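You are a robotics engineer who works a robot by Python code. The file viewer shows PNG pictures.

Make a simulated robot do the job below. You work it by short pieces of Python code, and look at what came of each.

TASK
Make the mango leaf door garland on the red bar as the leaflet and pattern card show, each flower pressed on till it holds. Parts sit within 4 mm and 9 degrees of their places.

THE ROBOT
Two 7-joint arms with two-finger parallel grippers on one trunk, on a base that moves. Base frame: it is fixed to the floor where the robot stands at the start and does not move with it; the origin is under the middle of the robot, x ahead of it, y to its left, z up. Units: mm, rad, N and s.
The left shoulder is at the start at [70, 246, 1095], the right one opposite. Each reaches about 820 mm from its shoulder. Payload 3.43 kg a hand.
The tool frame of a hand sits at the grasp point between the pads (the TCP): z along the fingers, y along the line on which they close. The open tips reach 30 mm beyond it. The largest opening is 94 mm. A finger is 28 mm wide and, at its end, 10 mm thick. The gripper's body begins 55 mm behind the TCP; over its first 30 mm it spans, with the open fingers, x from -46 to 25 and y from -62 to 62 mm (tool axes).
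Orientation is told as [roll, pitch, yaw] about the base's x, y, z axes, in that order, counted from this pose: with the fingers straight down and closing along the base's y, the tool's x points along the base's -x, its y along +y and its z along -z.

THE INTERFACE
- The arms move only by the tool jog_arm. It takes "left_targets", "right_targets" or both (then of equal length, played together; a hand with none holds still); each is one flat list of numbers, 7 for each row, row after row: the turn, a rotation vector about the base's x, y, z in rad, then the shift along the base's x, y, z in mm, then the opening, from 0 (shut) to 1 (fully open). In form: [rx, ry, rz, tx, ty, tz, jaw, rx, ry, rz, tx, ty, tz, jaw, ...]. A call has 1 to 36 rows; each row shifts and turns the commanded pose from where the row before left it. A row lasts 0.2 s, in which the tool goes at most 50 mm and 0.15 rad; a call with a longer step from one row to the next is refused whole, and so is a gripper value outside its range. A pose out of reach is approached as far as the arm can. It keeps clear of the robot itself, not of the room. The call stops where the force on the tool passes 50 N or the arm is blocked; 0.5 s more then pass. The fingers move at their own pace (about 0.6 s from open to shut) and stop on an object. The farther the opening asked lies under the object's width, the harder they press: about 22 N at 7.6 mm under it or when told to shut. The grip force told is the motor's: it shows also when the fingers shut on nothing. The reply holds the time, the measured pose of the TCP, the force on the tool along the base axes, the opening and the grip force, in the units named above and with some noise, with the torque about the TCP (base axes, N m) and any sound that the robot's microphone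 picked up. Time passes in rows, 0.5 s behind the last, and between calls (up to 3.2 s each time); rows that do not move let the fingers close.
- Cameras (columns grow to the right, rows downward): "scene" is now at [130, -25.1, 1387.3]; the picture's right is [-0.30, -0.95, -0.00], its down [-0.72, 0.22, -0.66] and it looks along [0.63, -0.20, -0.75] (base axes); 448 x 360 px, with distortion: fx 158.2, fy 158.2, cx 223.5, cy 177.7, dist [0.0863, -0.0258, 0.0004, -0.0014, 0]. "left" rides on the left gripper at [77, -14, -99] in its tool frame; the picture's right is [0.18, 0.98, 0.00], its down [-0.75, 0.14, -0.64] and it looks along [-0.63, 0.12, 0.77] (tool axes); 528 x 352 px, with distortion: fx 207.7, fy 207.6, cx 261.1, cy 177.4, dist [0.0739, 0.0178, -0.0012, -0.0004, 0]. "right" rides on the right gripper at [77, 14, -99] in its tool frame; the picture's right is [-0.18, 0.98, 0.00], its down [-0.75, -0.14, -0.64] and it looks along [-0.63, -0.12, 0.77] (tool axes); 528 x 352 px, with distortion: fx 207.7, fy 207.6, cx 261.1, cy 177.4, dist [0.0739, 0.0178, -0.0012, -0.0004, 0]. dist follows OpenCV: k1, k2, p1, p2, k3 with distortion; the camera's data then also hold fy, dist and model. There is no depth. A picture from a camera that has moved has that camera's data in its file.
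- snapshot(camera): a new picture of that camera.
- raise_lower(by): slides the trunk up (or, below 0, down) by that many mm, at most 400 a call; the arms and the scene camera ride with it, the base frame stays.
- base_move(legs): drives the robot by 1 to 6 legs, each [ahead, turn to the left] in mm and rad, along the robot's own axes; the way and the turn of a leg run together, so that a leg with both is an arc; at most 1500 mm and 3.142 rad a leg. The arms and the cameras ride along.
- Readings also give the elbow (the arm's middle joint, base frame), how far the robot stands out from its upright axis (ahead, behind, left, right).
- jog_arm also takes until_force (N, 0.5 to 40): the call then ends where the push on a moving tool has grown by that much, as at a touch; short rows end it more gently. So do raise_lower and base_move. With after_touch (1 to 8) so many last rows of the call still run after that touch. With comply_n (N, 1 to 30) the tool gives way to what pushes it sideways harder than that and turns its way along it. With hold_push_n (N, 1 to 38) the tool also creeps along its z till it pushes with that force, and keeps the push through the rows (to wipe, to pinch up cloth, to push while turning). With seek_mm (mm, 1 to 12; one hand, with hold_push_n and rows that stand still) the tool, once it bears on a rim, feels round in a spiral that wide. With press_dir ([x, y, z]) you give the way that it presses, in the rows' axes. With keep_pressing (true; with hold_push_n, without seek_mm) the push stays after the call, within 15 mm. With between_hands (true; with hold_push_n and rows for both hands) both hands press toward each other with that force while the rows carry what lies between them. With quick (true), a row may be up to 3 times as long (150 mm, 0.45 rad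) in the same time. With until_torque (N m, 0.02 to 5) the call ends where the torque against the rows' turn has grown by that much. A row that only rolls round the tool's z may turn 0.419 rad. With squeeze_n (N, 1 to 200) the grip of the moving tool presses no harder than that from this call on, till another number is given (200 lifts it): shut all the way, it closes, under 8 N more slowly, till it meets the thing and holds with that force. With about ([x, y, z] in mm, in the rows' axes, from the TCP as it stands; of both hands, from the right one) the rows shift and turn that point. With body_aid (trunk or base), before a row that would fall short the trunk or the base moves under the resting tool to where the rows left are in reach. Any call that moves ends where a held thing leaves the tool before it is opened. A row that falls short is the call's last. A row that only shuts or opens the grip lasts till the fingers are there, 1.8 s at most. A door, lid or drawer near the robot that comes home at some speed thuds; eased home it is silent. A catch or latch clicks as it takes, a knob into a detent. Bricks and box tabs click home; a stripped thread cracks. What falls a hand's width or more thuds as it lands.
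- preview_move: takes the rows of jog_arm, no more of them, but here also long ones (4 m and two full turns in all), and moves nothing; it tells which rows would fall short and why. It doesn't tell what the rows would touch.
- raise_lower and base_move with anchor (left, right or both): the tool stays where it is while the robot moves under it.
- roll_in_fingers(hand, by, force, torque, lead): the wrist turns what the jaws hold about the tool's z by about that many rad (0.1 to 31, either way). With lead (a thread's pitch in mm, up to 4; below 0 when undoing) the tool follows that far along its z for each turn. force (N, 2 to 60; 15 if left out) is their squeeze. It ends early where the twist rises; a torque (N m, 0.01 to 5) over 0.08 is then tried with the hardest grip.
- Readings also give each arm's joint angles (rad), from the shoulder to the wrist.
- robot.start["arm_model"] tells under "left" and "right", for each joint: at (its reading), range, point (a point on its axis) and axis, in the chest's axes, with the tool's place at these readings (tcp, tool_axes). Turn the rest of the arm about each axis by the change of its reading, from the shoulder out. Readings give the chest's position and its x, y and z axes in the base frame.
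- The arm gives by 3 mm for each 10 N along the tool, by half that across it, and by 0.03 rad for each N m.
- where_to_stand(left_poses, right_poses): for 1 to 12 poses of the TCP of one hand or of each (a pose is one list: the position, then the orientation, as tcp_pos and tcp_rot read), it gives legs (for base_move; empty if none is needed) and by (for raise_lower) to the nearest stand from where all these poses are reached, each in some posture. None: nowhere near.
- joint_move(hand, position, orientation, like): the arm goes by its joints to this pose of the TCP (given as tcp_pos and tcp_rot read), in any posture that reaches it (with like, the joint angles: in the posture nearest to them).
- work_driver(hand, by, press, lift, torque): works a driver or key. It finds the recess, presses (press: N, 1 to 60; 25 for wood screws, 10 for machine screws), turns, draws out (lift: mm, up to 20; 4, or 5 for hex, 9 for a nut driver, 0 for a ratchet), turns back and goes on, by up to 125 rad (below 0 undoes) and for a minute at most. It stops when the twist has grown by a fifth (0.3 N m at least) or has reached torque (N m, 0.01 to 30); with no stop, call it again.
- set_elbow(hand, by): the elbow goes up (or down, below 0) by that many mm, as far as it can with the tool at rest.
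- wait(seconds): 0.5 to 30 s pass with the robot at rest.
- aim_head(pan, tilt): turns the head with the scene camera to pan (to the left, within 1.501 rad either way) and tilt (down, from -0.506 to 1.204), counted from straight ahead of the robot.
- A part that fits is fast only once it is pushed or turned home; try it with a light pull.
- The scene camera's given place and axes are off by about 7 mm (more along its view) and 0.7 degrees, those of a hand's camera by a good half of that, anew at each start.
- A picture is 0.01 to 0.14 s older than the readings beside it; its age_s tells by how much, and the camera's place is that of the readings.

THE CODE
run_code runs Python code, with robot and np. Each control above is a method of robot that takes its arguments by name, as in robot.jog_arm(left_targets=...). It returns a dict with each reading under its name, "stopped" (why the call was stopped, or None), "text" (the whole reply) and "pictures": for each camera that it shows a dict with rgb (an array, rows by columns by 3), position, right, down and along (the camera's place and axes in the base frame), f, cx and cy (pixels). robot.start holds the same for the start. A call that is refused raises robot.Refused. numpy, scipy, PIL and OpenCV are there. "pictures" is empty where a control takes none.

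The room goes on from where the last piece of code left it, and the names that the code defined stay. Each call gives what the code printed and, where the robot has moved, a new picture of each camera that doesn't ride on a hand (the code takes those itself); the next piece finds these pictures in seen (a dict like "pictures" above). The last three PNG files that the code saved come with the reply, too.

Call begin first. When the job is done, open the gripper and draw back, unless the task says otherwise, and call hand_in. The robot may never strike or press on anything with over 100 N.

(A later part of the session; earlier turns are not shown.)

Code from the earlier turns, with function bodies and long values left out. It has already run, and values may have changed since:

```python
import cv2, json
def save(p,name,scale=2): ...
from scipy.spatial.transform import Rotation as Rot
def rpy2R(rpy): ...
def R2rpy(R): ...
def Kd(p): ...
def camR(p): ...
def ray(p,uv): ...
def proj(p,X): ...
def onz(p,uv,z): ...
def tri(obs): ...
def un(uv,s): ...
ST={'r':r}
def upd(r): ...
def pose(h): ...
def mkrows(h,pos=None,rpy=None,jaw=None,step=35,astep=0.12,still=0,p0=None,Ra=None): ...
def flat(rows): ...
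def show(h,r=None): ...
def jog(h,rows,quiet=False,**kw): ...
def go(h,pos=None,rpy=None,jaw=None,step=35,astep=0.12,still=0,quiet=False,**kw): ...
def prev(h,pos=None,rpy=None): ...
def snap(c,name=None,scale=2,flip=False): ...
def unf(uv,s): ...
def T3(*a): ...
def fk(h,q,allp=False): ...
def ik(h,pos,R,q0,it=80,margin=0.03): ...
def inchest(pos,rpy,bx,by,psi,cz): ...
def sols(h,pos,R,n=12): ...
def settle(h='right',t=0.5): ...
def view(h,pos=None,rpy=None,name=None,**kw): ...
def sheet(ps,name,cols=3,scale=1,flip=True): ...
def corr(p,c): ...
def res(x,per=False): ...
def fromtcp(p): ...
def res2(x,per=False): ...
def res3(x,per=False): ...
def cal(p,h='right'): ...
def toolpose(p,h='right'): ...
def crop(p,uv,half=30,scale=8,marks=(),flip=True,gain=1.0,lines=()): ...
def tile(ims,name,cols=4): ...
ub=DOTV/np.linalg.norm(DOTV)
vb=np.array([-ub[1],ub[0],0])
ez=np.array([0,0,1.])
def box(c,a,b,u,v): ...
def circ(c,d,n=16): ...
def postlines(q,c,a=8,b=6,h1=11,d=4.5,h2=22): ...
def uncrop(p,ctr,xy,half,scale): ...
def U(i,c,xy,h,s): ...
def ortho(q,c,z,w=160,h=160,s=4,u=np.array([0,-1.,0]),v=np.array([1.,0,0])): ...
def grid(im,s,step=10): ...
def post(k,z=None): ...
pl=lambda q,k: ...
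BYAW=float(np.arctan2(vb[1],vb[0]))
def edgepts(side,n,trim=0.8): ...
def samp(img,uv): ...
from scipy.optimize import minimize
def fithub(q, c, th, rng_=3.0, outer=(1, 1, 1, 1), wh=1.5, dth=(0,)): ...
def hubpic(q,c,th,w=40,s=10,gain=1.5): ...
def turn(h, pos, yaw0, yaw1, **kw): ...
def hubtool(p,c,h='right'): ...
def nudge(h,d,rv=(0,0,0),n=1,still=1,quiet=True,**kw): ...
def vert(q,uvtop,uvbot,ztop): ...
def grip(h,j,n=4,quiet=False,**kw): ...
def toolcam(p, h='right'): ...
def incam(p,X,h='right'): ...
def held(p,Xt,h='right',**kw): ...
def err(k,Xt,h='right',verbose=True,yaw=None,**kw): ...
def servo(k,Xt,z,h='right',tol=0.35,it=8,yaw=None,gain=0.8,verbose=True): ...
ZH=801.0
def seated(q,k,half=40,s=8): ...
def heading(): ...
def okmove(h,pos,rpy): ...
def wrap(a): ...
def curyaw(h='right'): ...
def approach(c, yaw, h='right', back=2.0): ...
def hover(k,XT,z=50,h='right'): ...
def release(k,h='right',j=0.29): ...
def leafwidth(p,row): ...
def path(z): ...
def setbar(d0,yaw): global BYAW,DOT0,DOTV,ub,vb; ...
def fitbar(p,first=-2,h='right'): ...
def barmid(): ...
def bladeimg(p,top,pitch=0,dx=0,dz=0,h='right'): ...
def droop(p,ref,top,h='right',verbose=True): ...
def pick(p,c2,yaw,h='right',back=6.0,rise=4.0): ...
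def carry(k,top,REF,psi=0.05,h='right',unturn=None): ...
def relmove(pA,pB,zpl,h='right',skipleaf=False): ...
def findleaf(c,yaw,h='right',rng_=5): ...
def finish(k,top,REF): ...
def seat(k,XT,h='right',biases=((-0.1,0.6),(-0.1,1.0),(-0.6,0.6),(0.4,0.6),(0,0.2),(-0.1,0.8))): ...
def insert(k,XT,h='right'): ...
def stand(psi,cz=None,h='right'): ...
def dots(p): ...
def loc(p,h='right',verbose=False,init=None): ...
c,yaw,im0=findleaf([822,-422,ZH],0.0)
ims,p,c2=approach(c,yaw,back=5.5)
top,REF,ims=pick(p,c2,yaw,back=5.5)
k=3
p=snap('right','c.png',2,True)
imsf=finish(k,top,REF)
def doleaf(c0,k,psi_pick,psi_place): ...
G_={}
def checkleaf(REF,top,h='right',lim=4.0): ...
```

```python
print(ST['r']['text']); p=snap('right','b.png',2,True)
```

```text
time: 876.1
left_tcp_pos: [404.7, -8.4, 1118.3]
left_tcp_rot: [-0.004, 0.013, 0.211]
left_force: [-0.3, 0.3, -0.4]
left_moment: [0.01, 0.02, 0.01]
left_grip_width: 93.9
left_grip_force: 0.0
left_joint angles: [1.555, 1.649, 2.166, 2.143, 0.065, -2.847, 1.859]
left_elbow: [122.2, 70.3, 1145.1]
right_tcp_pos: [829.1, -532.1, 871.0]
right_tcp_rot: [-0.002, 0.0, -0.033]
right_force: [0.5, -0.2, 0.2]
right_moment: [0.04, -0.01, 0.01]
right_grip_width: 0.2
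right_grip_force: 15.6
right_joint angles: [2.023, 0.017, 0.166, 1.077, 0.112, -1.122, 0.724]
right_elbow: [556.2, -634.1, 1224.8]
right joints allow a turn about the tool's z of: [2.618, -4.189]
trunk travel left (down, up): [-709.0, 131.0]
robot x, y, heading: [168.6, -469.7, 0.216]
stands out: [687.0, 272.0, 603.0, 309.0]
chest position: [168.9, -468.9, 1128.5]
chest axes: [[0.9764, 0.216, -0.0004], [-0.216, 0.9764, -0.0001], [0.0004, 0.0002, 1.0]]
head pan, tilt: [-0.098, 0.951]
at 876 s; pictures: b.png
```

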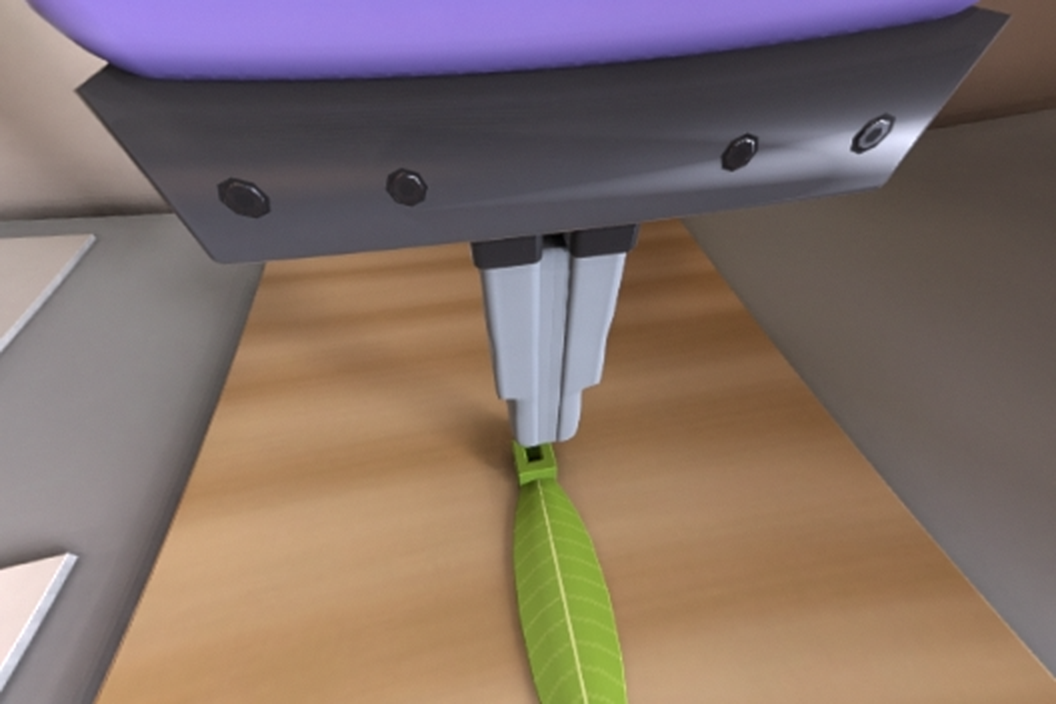

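```python
grip('right',0.34,3,squeeze_n=14)
c,yaw,im0=findleaf([827,-529,ZH],0.0,rng_=9)
ims0,p,c2=approach(c,yaw,back=5.0)
top,REF,ims=pick(p,c2,yaw,back=5.0,rise=3.3)
for i in range(3):
    nudge('right',[0,0,6],n=2,still=4); checkleaf(REF,top)
show('right'); tile([im0]+ims,'a.png',4)
```

```text
right pos [ 829. -532.  871.] rot [-0.001, -0.001, -0.025] F [ 0.5 -0.2 -0.2] w 32.3 gf 0.0 stop None []
hub [ 832.3  -529.86  801.  ] yaw hub -0.021 rib -0.017 score 8.9 115.6
hub [ 831.82 -531.82  801.  ] dyaw 0.016 score 8.3
hub [ 831.83 -530.09  801.  ] dyaw 0.023 in tool [ 5.44  0.63 32.91] score 8.4
right pos [ 836.9 -532.5  820.7] rot [0.0, -0.001, -0.016] F [-0.4 -0.2  0.3] w 32.3 gf 0.0 stop stopped in row 15 (right hand): the force on the tool changed by as much as was asked; the commanded pose now lies on the row's line, as far along as the tool got []
touch [ 836.9 -532.4  820.7] [ 838.56 -530.97  820.29] [0.27, -0.36, 2.22]
at touch [ -4.96   0.96 -20.3 ] 0.013
rel [-0.17  0.36  2.51 -8.53 -2.05  8.51] 85 100
rel [-0.19  1.22  3.39 -9.43 -2.53  9.1 ] 78 98
before closing [ -4.84   0.   -23.69] 0.001
right pos [ 838.2 -531.1  823.6] rot [-0.009, 0.001, -0.009] F [ 0.7 -1.1  0.5] w 15.4 gf 13.2 stop None []
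rel2 [-0.19  0.95  0.23 -6.63 -8.76 -3.86] 69 98
top [ -4.65  -0.1  -23.93]
  leaf pitch(deg, - is droop) 0.08 dx -0.01 ncc 0.99
  leaf pitch(deg, - is droop) 0.07 dx -0.01 ncc 0.99
  leaf pitch(deg, - is droop) 0.21 dx -0.03 ncc 0.98
  leaf pitch(deg, - is droop) 0.29 dx -0.03 ncc 0.98
right pos [ 835.8 -531.1  848.5] rot [-0.009, 0.001, -0.009] F [-0.5  0.2 -0.2] w 15.4 gf 13.5 stop None []
at 895 s; pictures: scene, a.png
```

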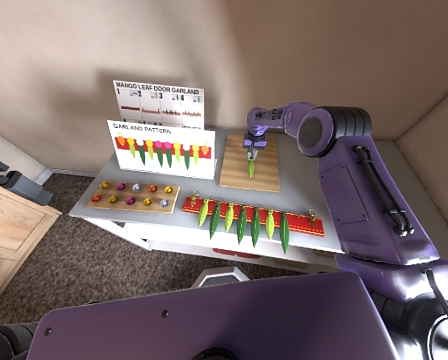

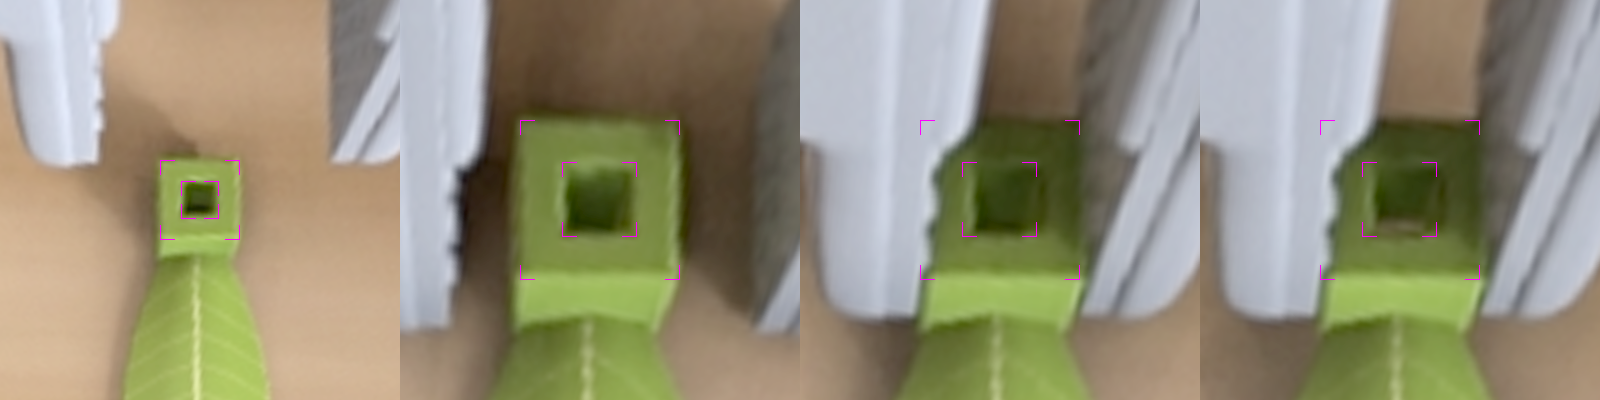

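```python
k=8; XT=top-[0,0,10]; h='right'
tgt=post(k)-(vb*XT[0]-ub*XT[1]+ez*XT[2])
go(h,[800,-600,880],[0,0,BYAW],step=15,quiet=True); checkleaf(REF,top)
go(h,[740,-720,915],[0,0,BYAW],step=15,quiet=True); checkleaf(REF,top)
go(h,tgt+[70,0,90],[0,0,BYAW],step=15,quiet=True); checkleaf(REF,top)
go(h,tgt+ez*90,[0,0,BYAW],step=15,quiet=True); checkleaf(REF,top)
go(h,tgt+ez*45,[0,0,BYAW],step=15,still=2); checkleaf(REF,top); print(ST['r']['right_joint angles'])
imsf=finish(k,top,REF); tile(imsf,'a.png',2)
```

```text
leaf pitch(deg, - is droop) 0.63 dx 0.34 ncc 0.04
Traceback (most recent call last):
  File "code86", line 4, in <module>
    go(h,[800,-600,880],[0,0,BYAW],step=15,quiet=True); checkleaf(REF,top)
                                                        ~~~~~~~~~^^^^^^^^^
  File "code83", line 4, in checkleaf
    if abs(a)>lim or ncc<0.4 or abs(dx)>1: raise RuntimeError('leaf moved in the fingers')
                                           ^^^^^^^^^^^^^^^^^^^^^^^^^^^^^^^^^^^^^^^^^^^^^^^
RuntimeError: leaf moved in the fingers
at 897 s; pictures: scene
```

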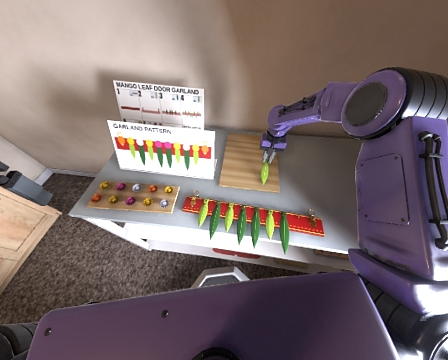

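```python
show('right'); p=snap('right','b.png',2,True); tile([hubpic(toolcam(REF),top,0,s=15),hubpic(toolcam(p),top,0,s=15)],'a.png',2)
```

```text
right pos [ 800.6 -599.4  881.6] rot [0.001, 0.004, -0.066] F [0.  0.6 0.5] w 15.5 gf 13.4 stop None []
at 897 s; pictures: b.png, a.png
```

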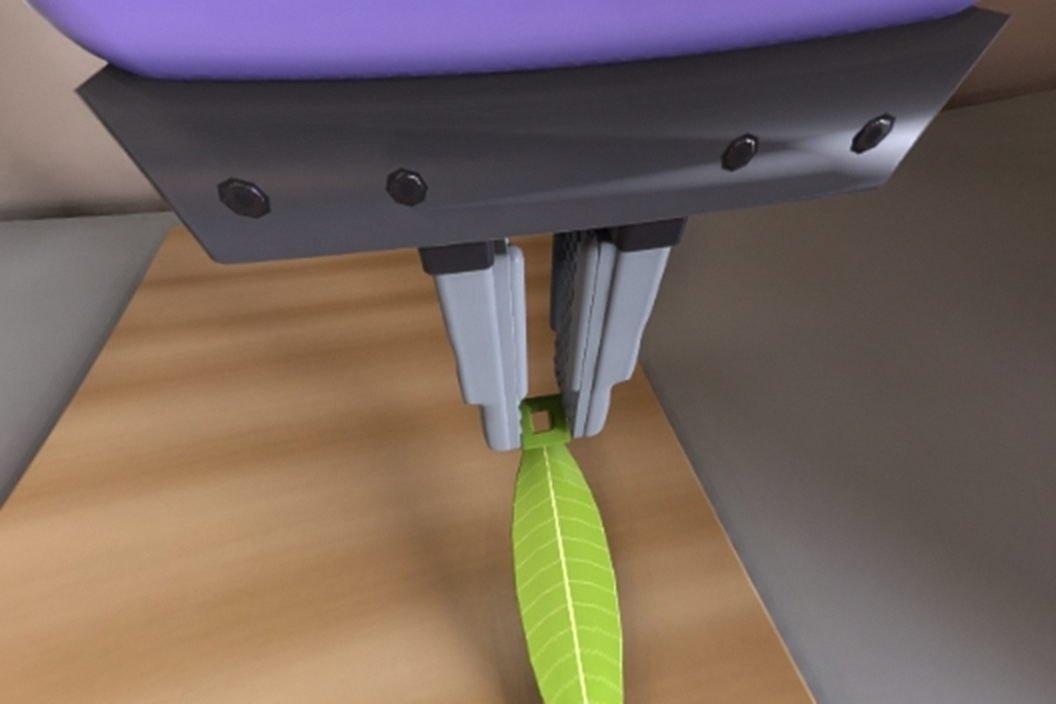

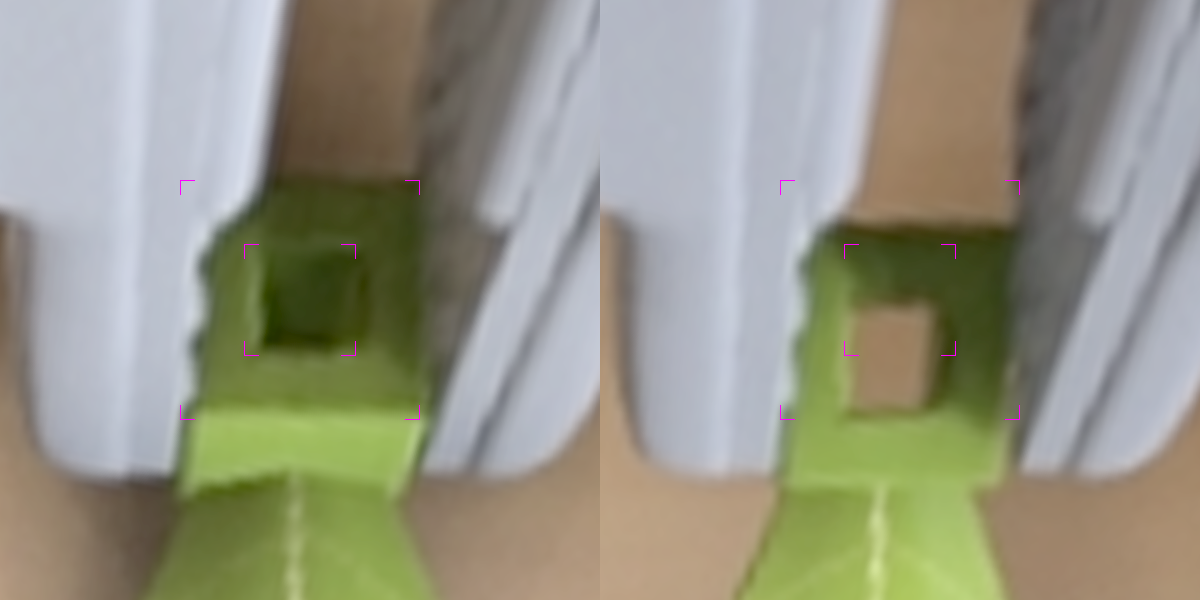

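```python
p0=pose('right')[0]; Lf=108.
def path(z): 
    hh=max(0,z-28-795); return np.array([p0[0]+np.sqrt(Lf**2-hh**2)-np.sqrt(Lf**2-58**2),p0[1],z])
rows=[];prevp=path(p0[2])
for z in np.linspace(p0[2],830,16)[1:]:
    nx=path(z); rows.append([0,0,0]+list(nx-prevp)+[0]); prevp=nx
jog('right',rows+[[0]*7]); pa=snap('right')
r=nudge('right',[0,0,-10],n=14,still=0,until_force=3.5,quiet=False); settle(); pb=snap('right')
grip('right',0.22,2,quiet=True); grip('right',0.34,3); pc=snap('right')
nudge('right',[0,0,50],n=4)
c,yaw,im0=findleaf([p0[0]+12,p0[1],ZH],BYAW,rng_=9)
sheet([pa,pb,pc,snap('right')],'b.png',2,1.4); tile([im0],'a.png',1)
```

```text
right pos [ 818.3 -600.3  829.2] rot [0.003, 0.0, -0.065] F [-0.3  0.8  0.6] w 15.6 gf 13.9 stop None []
right pos [ 818.3 -599.7  826.7] rot [0.003, -0.002, -0.065] F [-0.1 -0.3  0.9] w 15.6 gf 13.1 stop stopped in row 8 (right hand): the force on the tool changed by as much as was asked; the commanded pose now lies on the row's line, as far along as the tool got []
right pos [ 818.8 -601.   827. ] rot [0.003, -0.002, -0.065] F [-0.7  0.   0.7] w 32.5 gf 0.1 stop None []
hub [ 811.71 -599.94  801.  ] yaw hub -0.068 rib -0.072 score 8.2 108.3
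at 908 s; pictures: scene, b.png, a.png
```

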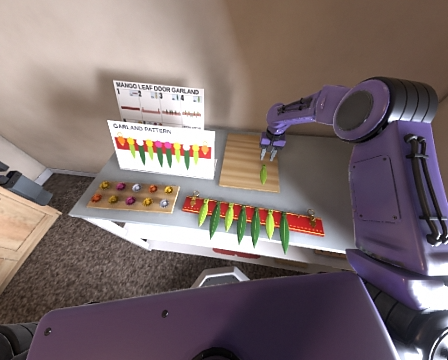

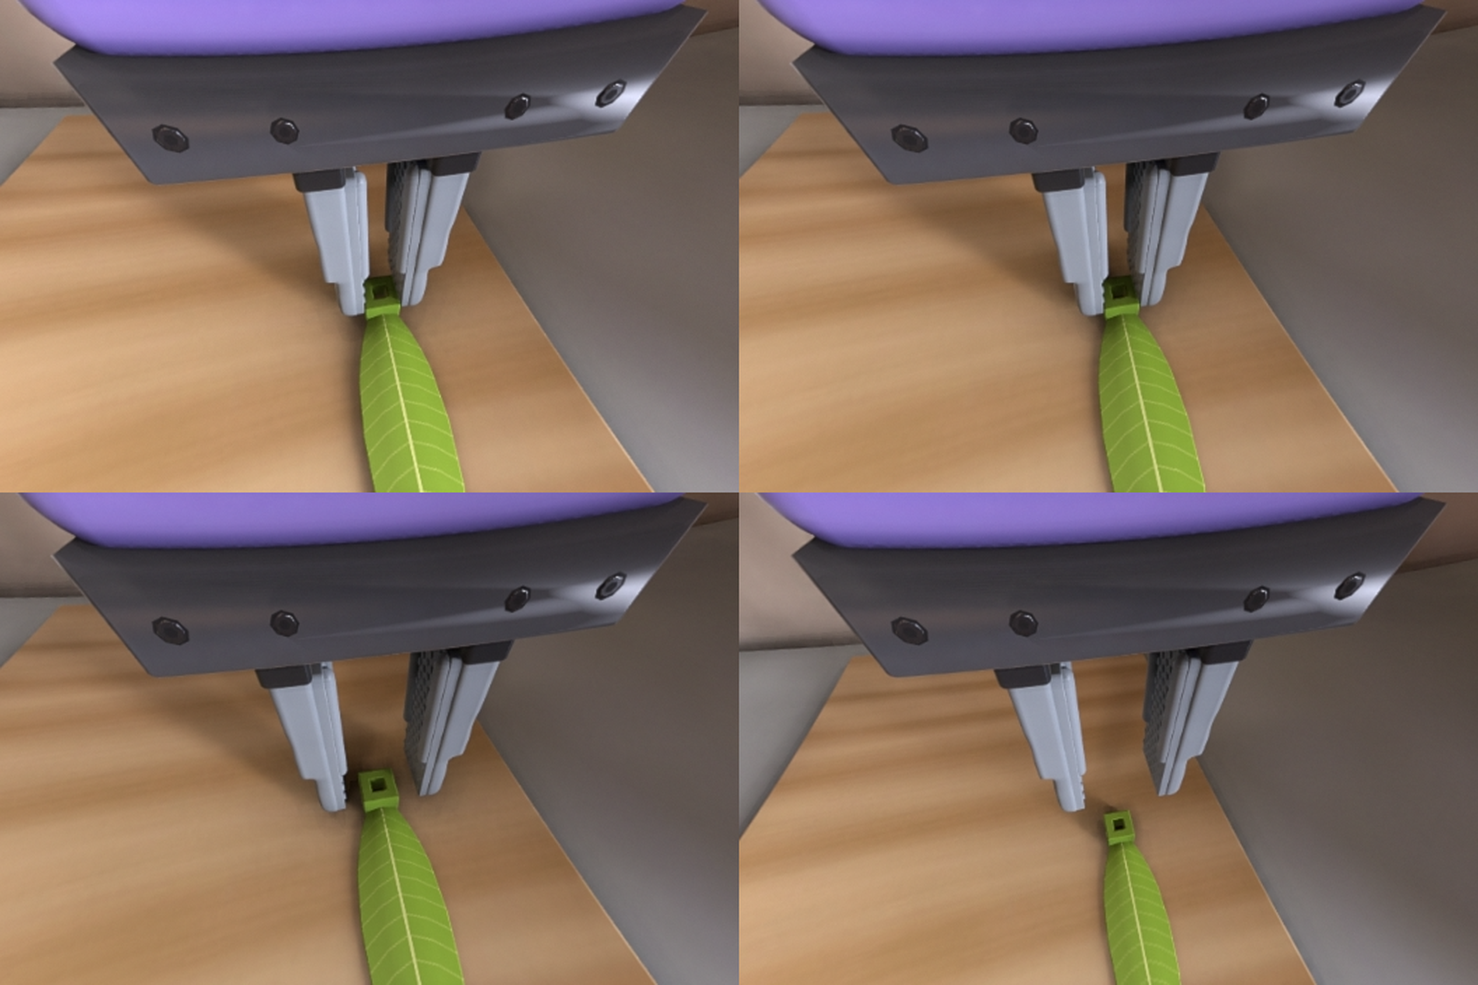

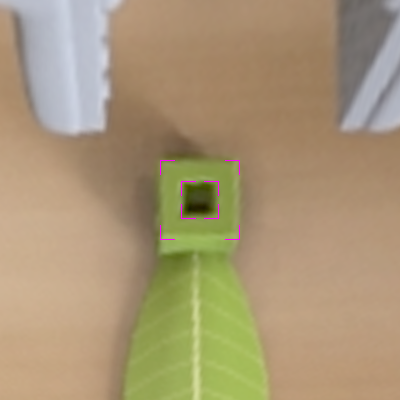

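```python
grip('right',0.34,1,squeeze_n=200,quiet=True)
ims0,p,c2=approach(c,yaw,back=6.3)
top,REF,ims=pick(p,c2,yaw,back=6.3,rise=1.5)
for d in ([0,0,10],[-20,20,0],[20,-20,5],[0,30,0],[0,-30,0],[0,0,15],[0,0,-15]):
    nudge('right',d,n=1,still=4); checkleaf(REF,top)
show('right'); tile(ims,'a.png',3)
```

```text
hub [ 812.86 -600.57  801.  ] dyaw 0.009 score 8.2
hub [ 812.38 -599.21  801.  ] dyaw 0.013 in tool [ 7.01  0.01 33.99] score 8.2
right pos [ 818.5 -601.4  820.3] rot [0.002, -0.002, -0.064] F [0.4 0.1 0.1] w 32.5 gf 0.4 stop stopped in row 15 (right hand): the force on the tool changed by as much as was asked; the commanded pose now lies on the row's line, as far along as the tool got []
touch [ 818.5 -601.3  820.2] [ 816.94 -598.85  820.12] [0.04, -0.32, 2.41]
at touch [ -5.78  -1.02 -20.3 ] 0.001
rel [ 0.85  0.12  0.44  0.15  0.83 -2.24] 56 62
rel [ 0.19 -0.74  1.32  2.4  -0.55 -1.19] 52 62
before closing [ -5.95  -0.27 -21.62] 0.007
right pos [ 819.9 -600.8  822.2] rot [0.004, -0.004, -0.064] F [0.  0.6 0.2] w 14.9 gf 21.8 stop None []
rel2 [  0.14   0.88  -0.88 -21.28   0.43  -4.36] 55 85
top [ -6.09  -0.1  -20.74]
  leaf pitch(deg, - is droop) 0.00 dx 0.00 ncc 0.99
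  leaf pitch(deg, - is droop) 0.00 dx 0.00 ncc 0.98
  leaf pitch(deg, - is droop) -0.05 dx -0.01 ncc 0.98
  leaf pitch(deg, - is droop) -0.02 dx 0.00 ncc 0.99
  leaf pitch(deg, - is droop) -0.06 dx 0.00 ncc 0.98
  leaf pitch(deg, - is droop) -0.09 dx 0.01 ncc 0.98
  leaf pitch(deg, - is droop) -0.02 dx 0.00 ncc 0.98
  leaf pitch(deg, - is droop) -0.11 dx -0.00 ncc 0.98
right pos [ 818.1 -602.6  846.3] rot [0.004, -0.002, -0.064] F [-0.6  0.2 -0.8] w 14.9 gf 22.0 stop None []
at 929 s; pictures: scene, a.png
```

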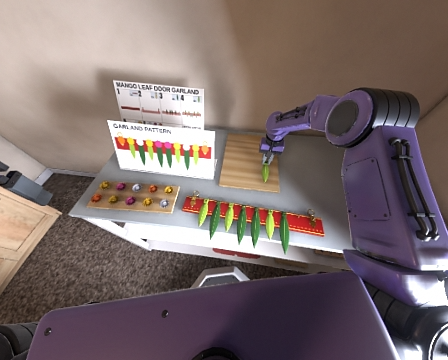

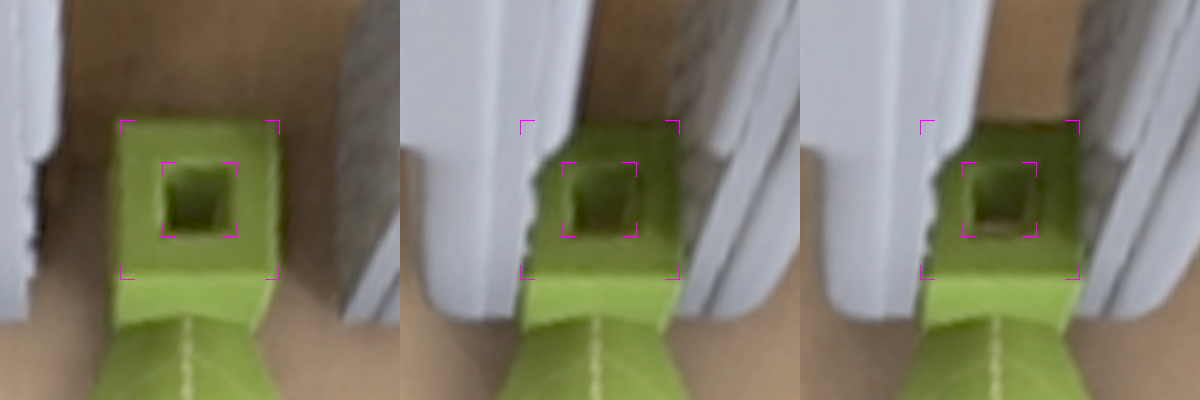

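```python
top=np.array([-5.8,-0.1,-21.3])
k=8; XT=top-[0,0,10]; h='right'
tgt=post(k)-(vb*XT[0]-ub*XT[1]+ez*XT[2])
go(h,[790,-660,890],[0,0,BYAW],step=15,quiet=True); checkleaf(REF,top)
go(h,[740,-720,915],[0,0,BYAW],step=15,quiet=True); checkleaf(REF,top)
go(h,tgt+[100,0,110],[0,0,BYAW],step=15,quiet=True); checkleaf(REF,top)
go(h,tgt+ez*110,[0,0,BYAW],step=15,quiet=True); checkleaf(REF,top)
go(h,tgt+ez*45,[0,0,BYAW],step=15,still=2); checkleaf(REF,top); print(ST['r']['right_joint angles'])
imsf=finish(k,top,REF); tile(imsf,'a.png',2)
```

```text
leaf pitch(deg, - is droop) -0.10 dx 0.01 ncc 0.98
  leaf pitch(deg, - is droop) -0.15 dx 0.01 ncc 0.97
  leaf pitch(deg, - is droop) -0.20 dx 0.01 ncc 0.96
  leaf pitch(deg, - is droop) -0.22 dx 0.00 ncc 0.95
right pos [ 568.3 -723.5  869. ] rot [-0.005, -0.006, -0.074] F [-0.2 -0.2  1. ] w 14.9 gf 21.6 stop None []
  leaf pitch(deg, - is droop) -0.34 dx 0.02 ncc 0.95
[2.717, 0.222, -0.271, 2.393, -0.227, -0.333, 0.335]
  off u,v,z [-0.94 -1.71 45.62] ang(mrad) [-4. -6. -8.] n 6 fit [ 0.5 -0.  -0.2 -0.2] F [-0.2, -0.2, 1.0]
  off u,v,z [-0.7   1.19 23.96] ang(mrad) [3. 7. 1.] n 7 fit [-0.2  0.3 -0.2  0.2] F [0.4, 0.6, -0.5]
  off u,v,z [-0.72  0.52 23.91] ang(mrad) [3. 3. 0.] n 7 fit [-1.3 -0.  -0.5 -1.5] F [0.7, 0.0, 0.6]
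  off u,v,z [-0.52 -0.89 24.54] ang(mrad) [3. 6. 0.] n 7 fit [ 0.4  0.7 -0.7  1.2] F [0.3, 0.7, 0.2]
  off u,v,z [ 0.19  0.01 23.52] ang(mrad) [3. 8. 1.] n 6 fit [-0.3  1.   0.  -2.1] F [0.6, -0.4, 1.1]
  off u,v,z [-0.59  0.76 13.16] ang(mrad) [3. 6. 0.] n 7 fit [-0.9  0.2  0.6 -1.6] F [-0.6, -0.4, 0.8]
  off u,v,z [-1.09  1.36 13.16] ang(mrad) [3. 6. 0.] n 7 fit [-0.9  0.2  0.6 -1.6] F [-0.6, -0.4, 0.8]
  off u,v,z [ 0.03  0.85 11.02] ang(mrad) [4. 5. 0.] n 7 fit [ 0.1  0.  -0.1 -0.4] F [0.5, 0.0, 0.3]
  off u,v,z [-0.82  0.45 12.03] ang(mrad) [4. 5. 1.] n 7 fit [-1.3 -0.3 -0.3  0.4] F [0.2, 0.3, 0.6]
  off u,v,z [-0.48  0.13  0.25] ang(mrad) [4. 6. 0.] n 7 fit [-0.5 -0.3 -0.3 -0.4] F [0.1, 0.2, -0.4]
  off u,v,z [-0.46  0.12  0.2 ] ang(mrad) [5. 6. 0.] n 7 fit [-0.5 -0.4 -0.2 -0.1] F [0.4, 3.4, 2.9]
inserted True
  leaf pitch(deg, - is droop) -1.56 dx 0.09 ncc 0.68
loc [-0.78  0.43  1.08  0.9   0.    0.98] 7 7 0.11
at 954 s; pictures: scene, b.png, a.png
```

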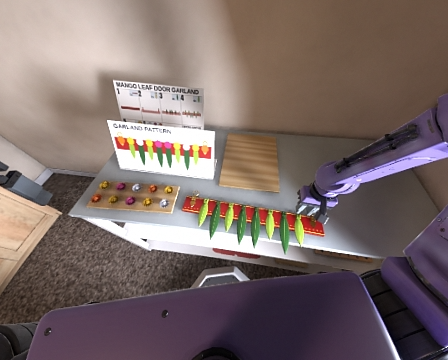

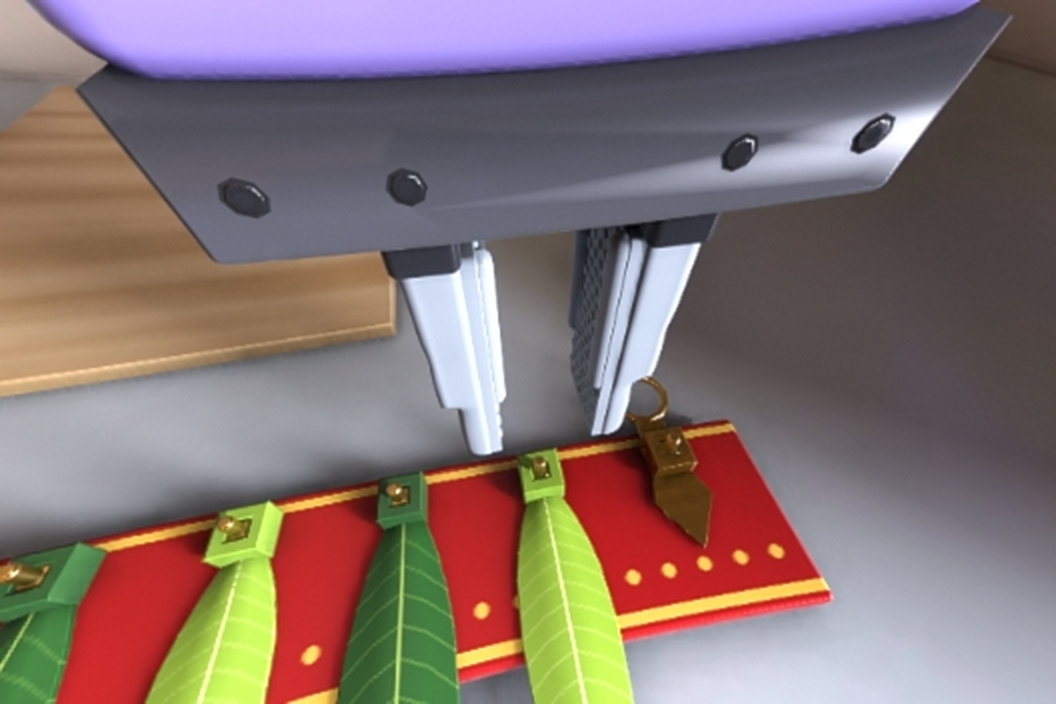

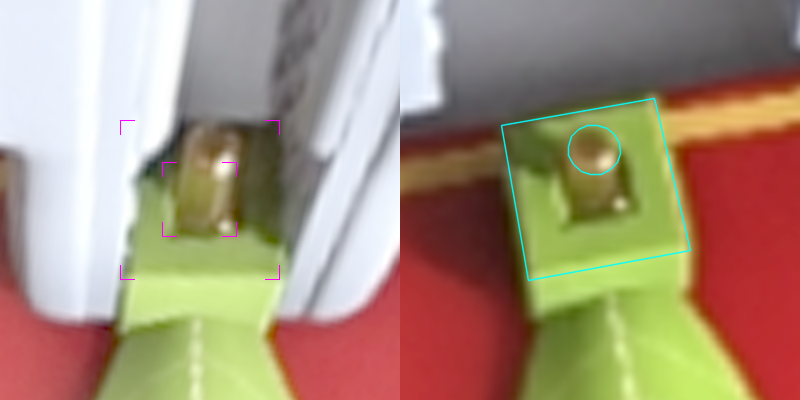

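```python
go('right',[600,-720,950],[0,0,0],quiet=True)
psi=heading(); Rz=Rot.from_euler('z',psi).as_matrix(); tr=np.array(ST['r']['chest position'])+Rz@[420,-340,0]; tr[2]=1080
if okmove('right',tr,[0,0,psi]):
    go('right',tr,[0,0,psi],jaw=1.0)
    r=upd(robot.base_move(legs=[[0,1.55-heading()]])); print(r['stopped'],r['chest position'],heading())
    if abs(heading()-1.575)>0.02: r=upd(robot.base_move(legs=[[0,1.575-heading()]])); print(r['stopped'],r['chest position'],heading())
    r=upd(robot.base_move(legs=[[315,0]])); print(r['stopped'],r['chest position'],heading())
    r=upd(robot.base_move(legs=[[0,0.08-heading()]])); print(r['stopped'],r['chest position'],heading())
    show('right'); show('left')
upd(robot.aim_head(pan=-0.25,tilt=0.95))
```

```text
right pos [ 651.7 -710.1 1081.5] rot [0.002, -0.002, 0.215] F [ 0.   0.3 -0.2] w 93.6 gf 0.0 stop None []
None [169.9, -468.5, 1128.8] 1.5251823428586588
None [170.4, -468.4, 1128.8] 1.5735963194775977
None [167.6, -158.3, 1128.8] 1.5677963357948481
None [168.1, -156.6, 1129.1] 0.07777659232066354
right pos [ 613.9 -462.9 1080.6] rot [0.002, -0.004, 0.077] F [-0.4  0.  -0.4] w 93.6 gf 0.1 stop None []
left pos [ 466.8  267.  1118.2] rot [-0.004, 0.013, 0.072] F [0.6 0.6 0.4] w 93.9 gf 0.1 stop None []
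at 969 s; pictures: scene
```

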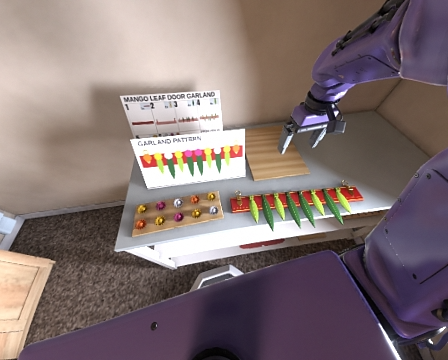

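```python
FV=[]
go('right',[600,-250,960],[0,0,0],quiet=True)
def RR(pitch,yaw): return Rot.from_euler('z',yaw).as_matrix()@rpy2R([0,pitch,0])
for pos,R_ in [([610,-165,900],RR(0,0)),([640,-175,875],RR(0,0)),([570,-160,880],RR(-0.5,0)),([615,-180,880],RR(0,1.57)),([615,-170,872],RR(-0.55,1.57)),([615,-195,868],RR(-0.85,1.57)),([600,-150,900],RR(0,1.57)),([600,-120,900],RR(0,0)),([600,-120,900],RR(0,-1.4))]:
    if okmove('right',pos,R_):
        FV.append(cal(view('right',pos,R_))); print(pos,ST['r']['right_joint angles'])
sheet(FV,'a.png',3,1)
F0=np.array([613,-165,810.])
tile([crop(q,proj(q,F0),50,4) for q in FV],'b.png',4)
```

```text
[610, -165, 900] [2.471, -0.14, 0.506, 1.859, -0.145, -0.766, 1.04]
[640, -175, 875] [2.361, -0.14, 0.452, 1.744, -0.161, -0.777, 0.993]
[570, -160, 880] [2.419, -0.068, 0.74, 2.213, -1.557, -0.836, 2.501]
[615, -180, 880] [2.051, 0.337, 0.897, 1.859, -0.89, -1.173, 0.084]
[615, -170, 872] [1.84, 0.723, 0.998, 1.99, -1.086, -0.717, -0.283]
[615, -195, 868] [1.585, 0.986, 1.152, 2.012, -0.89, -0.586, -0.782]
[600, -150, 900] [2.082, 0.278, 0.942, 1.854, -0.829, -1.203, 0.14]
[600, -120, 900] [2.304, -0.033, 0.724, 1.777, -0.471, -0.939, 1.428]
[600, -120, 900] [2.471, -0.253, 0.559, 1.768, -0.047, -0.812, 2.475]
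at 995 s; pictures: scene, a.png, b.png
```

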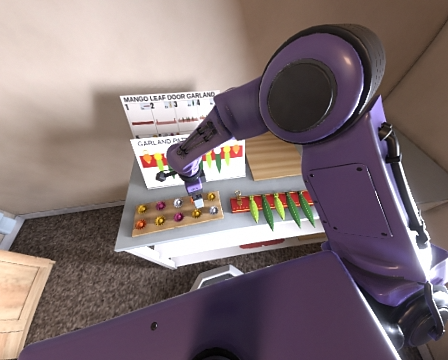

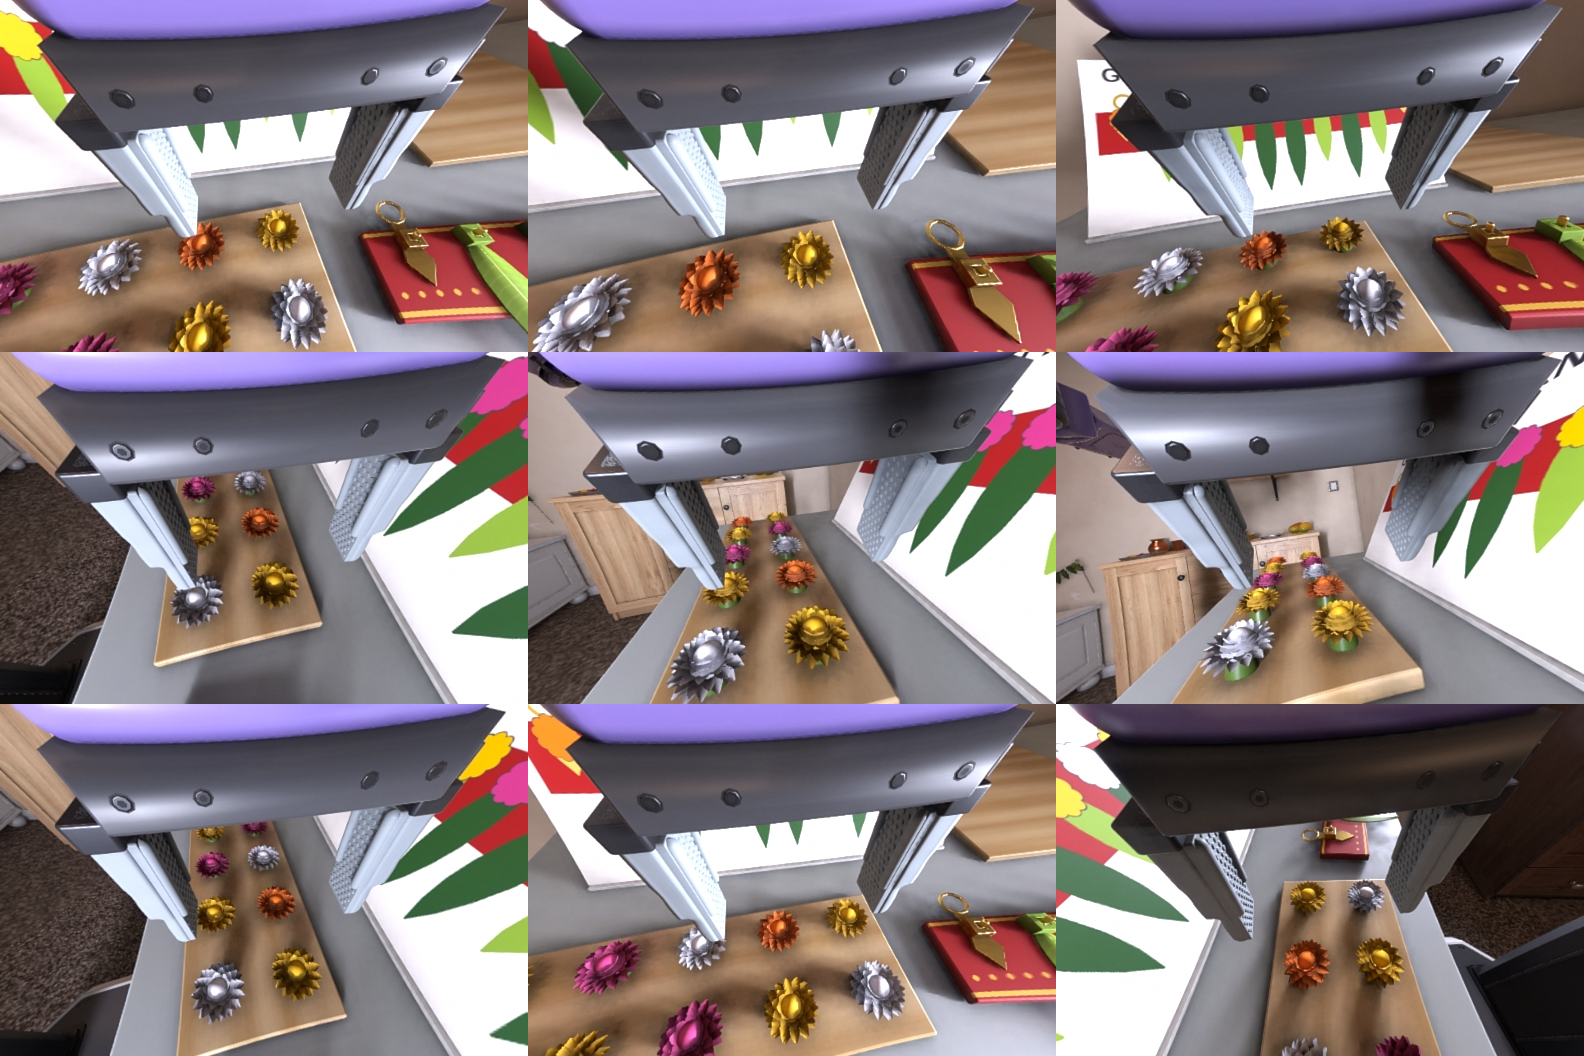

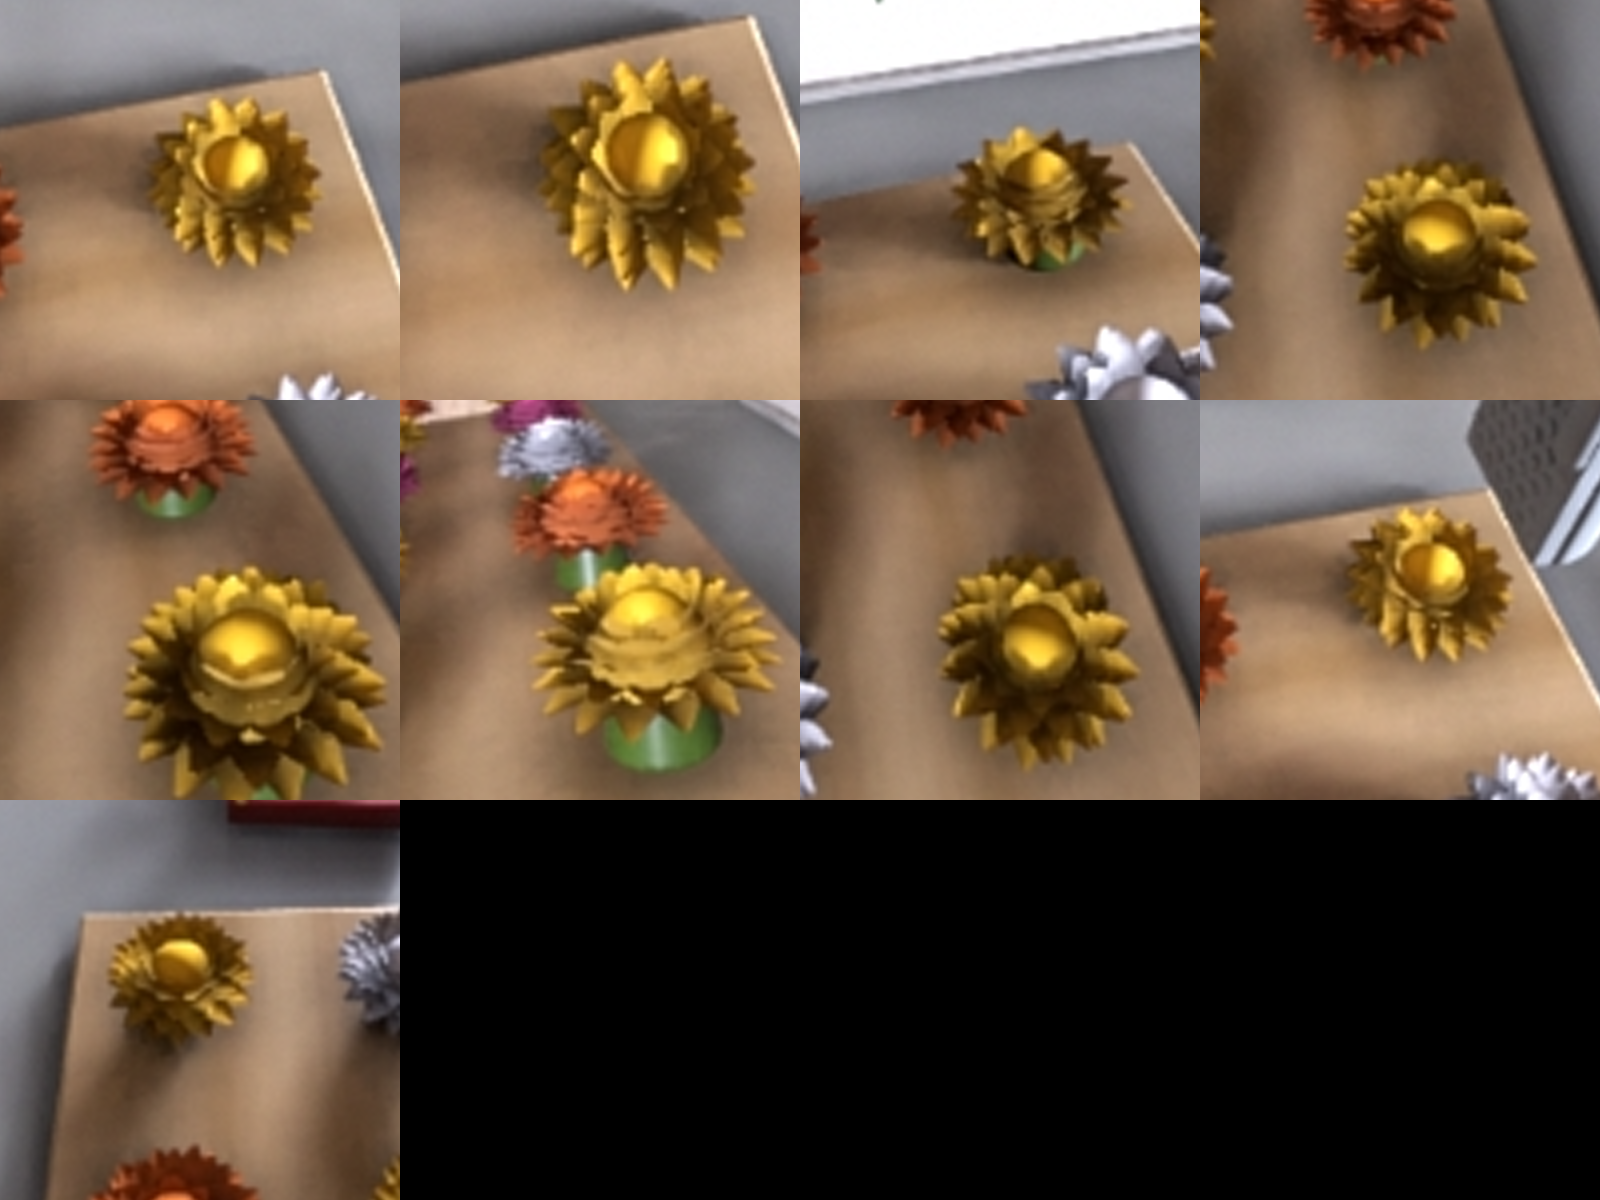

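```python
pk={0:(236,167),1:(248,157),2:(238,172),3:(238,240),4:(248,252),5:(247,218),6:(238,242),7:(232,168),8:(182,165)}
X,e=tri([(FV[i],uncrop(FV[i],proj(FV[i],F0),xy,50,4)) for i,xy in pk.items()]); print(X,e); FD=X
def fl_lines(q,c,zt=790.5):
    return [proj(q,circ(np.array([c[0],c[1],z]),d,32)) for z,d in ((zt,20),(zt+17,35),(c[2],13))]
tile([crop(q,proj(q,FD-[0,0,8]),36,7,lines=fl_lines(q,FD)) for q in [FV[i] for i in (0,1,2,4,5,8)]],'a.png',3)
print('tray corner',tri([(FV[i],uncrop(FV[i],proj(FV[i],F0),xy,50,4)) for i,xy in {0:(324,72),1:(351,17),2:(330,144),7:(290,91),8:(84,114)}.items()]))
```

```text
[ 618.79 -175.94  809.85] [0.46, 1.0, 0.71, 0.56, 2.18, 1.25, 0.94, 0.81, 1.34]
tray corner (array([ 650.23, -208.78,  791.39]), [0.23, 0.54, 0.51, 0.29, 0.27])
at 995 s; pictures: a.png
```

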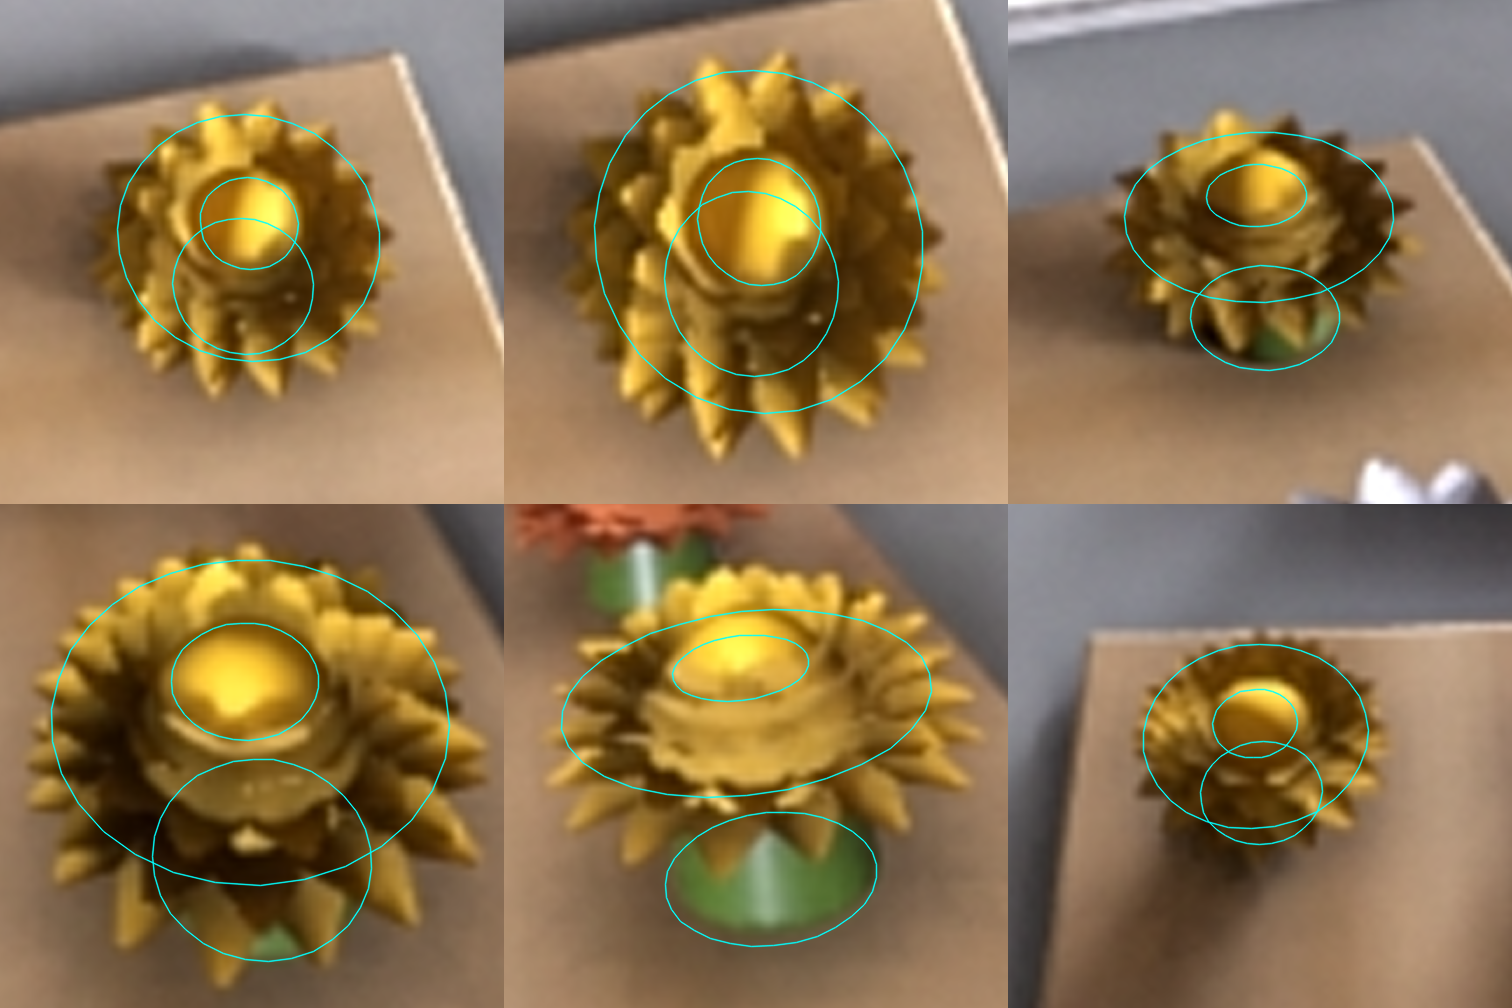

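```python
ZD=809.3
def fitdome(q,c,rng_=3.0,rad=(6.0,6.5,7.0),angs=None):
    img=np.log(q['rgb'].astype(np.float32)+15); A=np.linspace(0,2*np.pi,36,endpoint=False) if angs is None else angs; N=np.c_[np.cos(A),np.sin(A),0*A]
    def sc(x,r_):
        C=c+[x[0],x[1],0]; P_=np.stack([C+N*(r_-0.6),C+N*(r_+0.6)]); v=samp(img,proj(q,P_.reshape(-1,3)).reshape(2,-1,2))
        return -np.sqrt(np.linalg.norm(v[0]-v[1],axis=1)+0.02).mean()
    g=np.arange(-rng_,rng_+0.01,0.5); b=min((sc([a,b_],r_),a,b_,r_) for a in g for b_ in g for r_ in rad)
    s=minimize(lambda x:sc(x,b[3]),b[1:3],method='Nelder-Mead',options=dict(xatol=0.03,fatol=1e-4,initial_simplex=np.array(b[1:3])+[[0,0],[0.3,0],[0,0.3]]))
    return c+[s.x[0],s.x[1],0],b[3],-s.fun
def flpic(q,c,r_=6.5,w=56,s=7,yaw=0,gain=1.3):
    v=np.array([np.cos(yaw),np.sin(yaw),0]); u=np.array([v[1],-v[0],0])
    im=ortho(q,c,c[2],w,w,s,u,v); im=(255*(im/255.)**(1/gain)).astype(np.uint8); m=w*s/2-0.5
    for a in np.linspace(0,2*np.pi,24,endpoint=False): cv2.circle(im,(round(m+r_*s*np.cos(a)),round(m+r_*s*np.sin(a))),1,(0,255,255),-1)
    ring=circ(c-ez*5.5,40,36); o=onz(q,proj(q,ring),c[2])-c
    for x in o: cv2.circle(im,(round(m+x@u*s),round(m-x@v*s)),1,(0,0,255),-1)
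    return im
go('right',[600,-150,900],[0,0,0],jaw=0.6,quiet=True)
c=np.array([618.8,-175.9,ZD]); ims=[]
for z in (870,850):
    q=cal(view('right',[c[0],c[1],z],[0,0,0])); c1,r_,s_=fitdome(q,c); print(c1,r_,s_); ims.append(flpic(q,c1,r_))
p=snap('right'); t,R=toolpose(p); d=c1-t
nudge('right',[d[0],d[1],826-t[2]],n=5,still=0)
r=nudge('right',[0,0,-11],n=18,still=0,until_force=3.5); r=jog('right',[[0]*6+[0.6]]*5)
pA=snap('right','b.png',2,True); cA,r_,s_=fitdome(toolcam(pA),np.array([0,0,-30.3+18.5])); print(cA,r_,s_); ims.append(flpic(toolcam(pA),cA,r_))
tile(ims,'a.png',3)
```

```text
[ 617.57 -175.94  809.3 ] 7.0 0.9424771070480347
[ 621.05 -174.08  809.3 ] 6.5 0.8498648405075073
right pos [ 620.  -176.2  820.3] rot [0.001, 0.0, -0.007] F [0.5 0.7 0.6] w 56.3 gf 0.0 stop stopped in row 12 (right hand): the force on the tool changed by as much as was asked; the commanded pose now lies on the row's line, as far along as the tool got []
right pos [ 620.1 -176.2  820.3] rot [0.001, 0.0, -0.009] F [0.7 0.3 0.9] w 56.3 gf 0.0 stop None []
[ -0.03   0.89 -11.8 ] 6.5 0.8794426918029785
at 1006 s; pictures: scene, b.png, a.png
```

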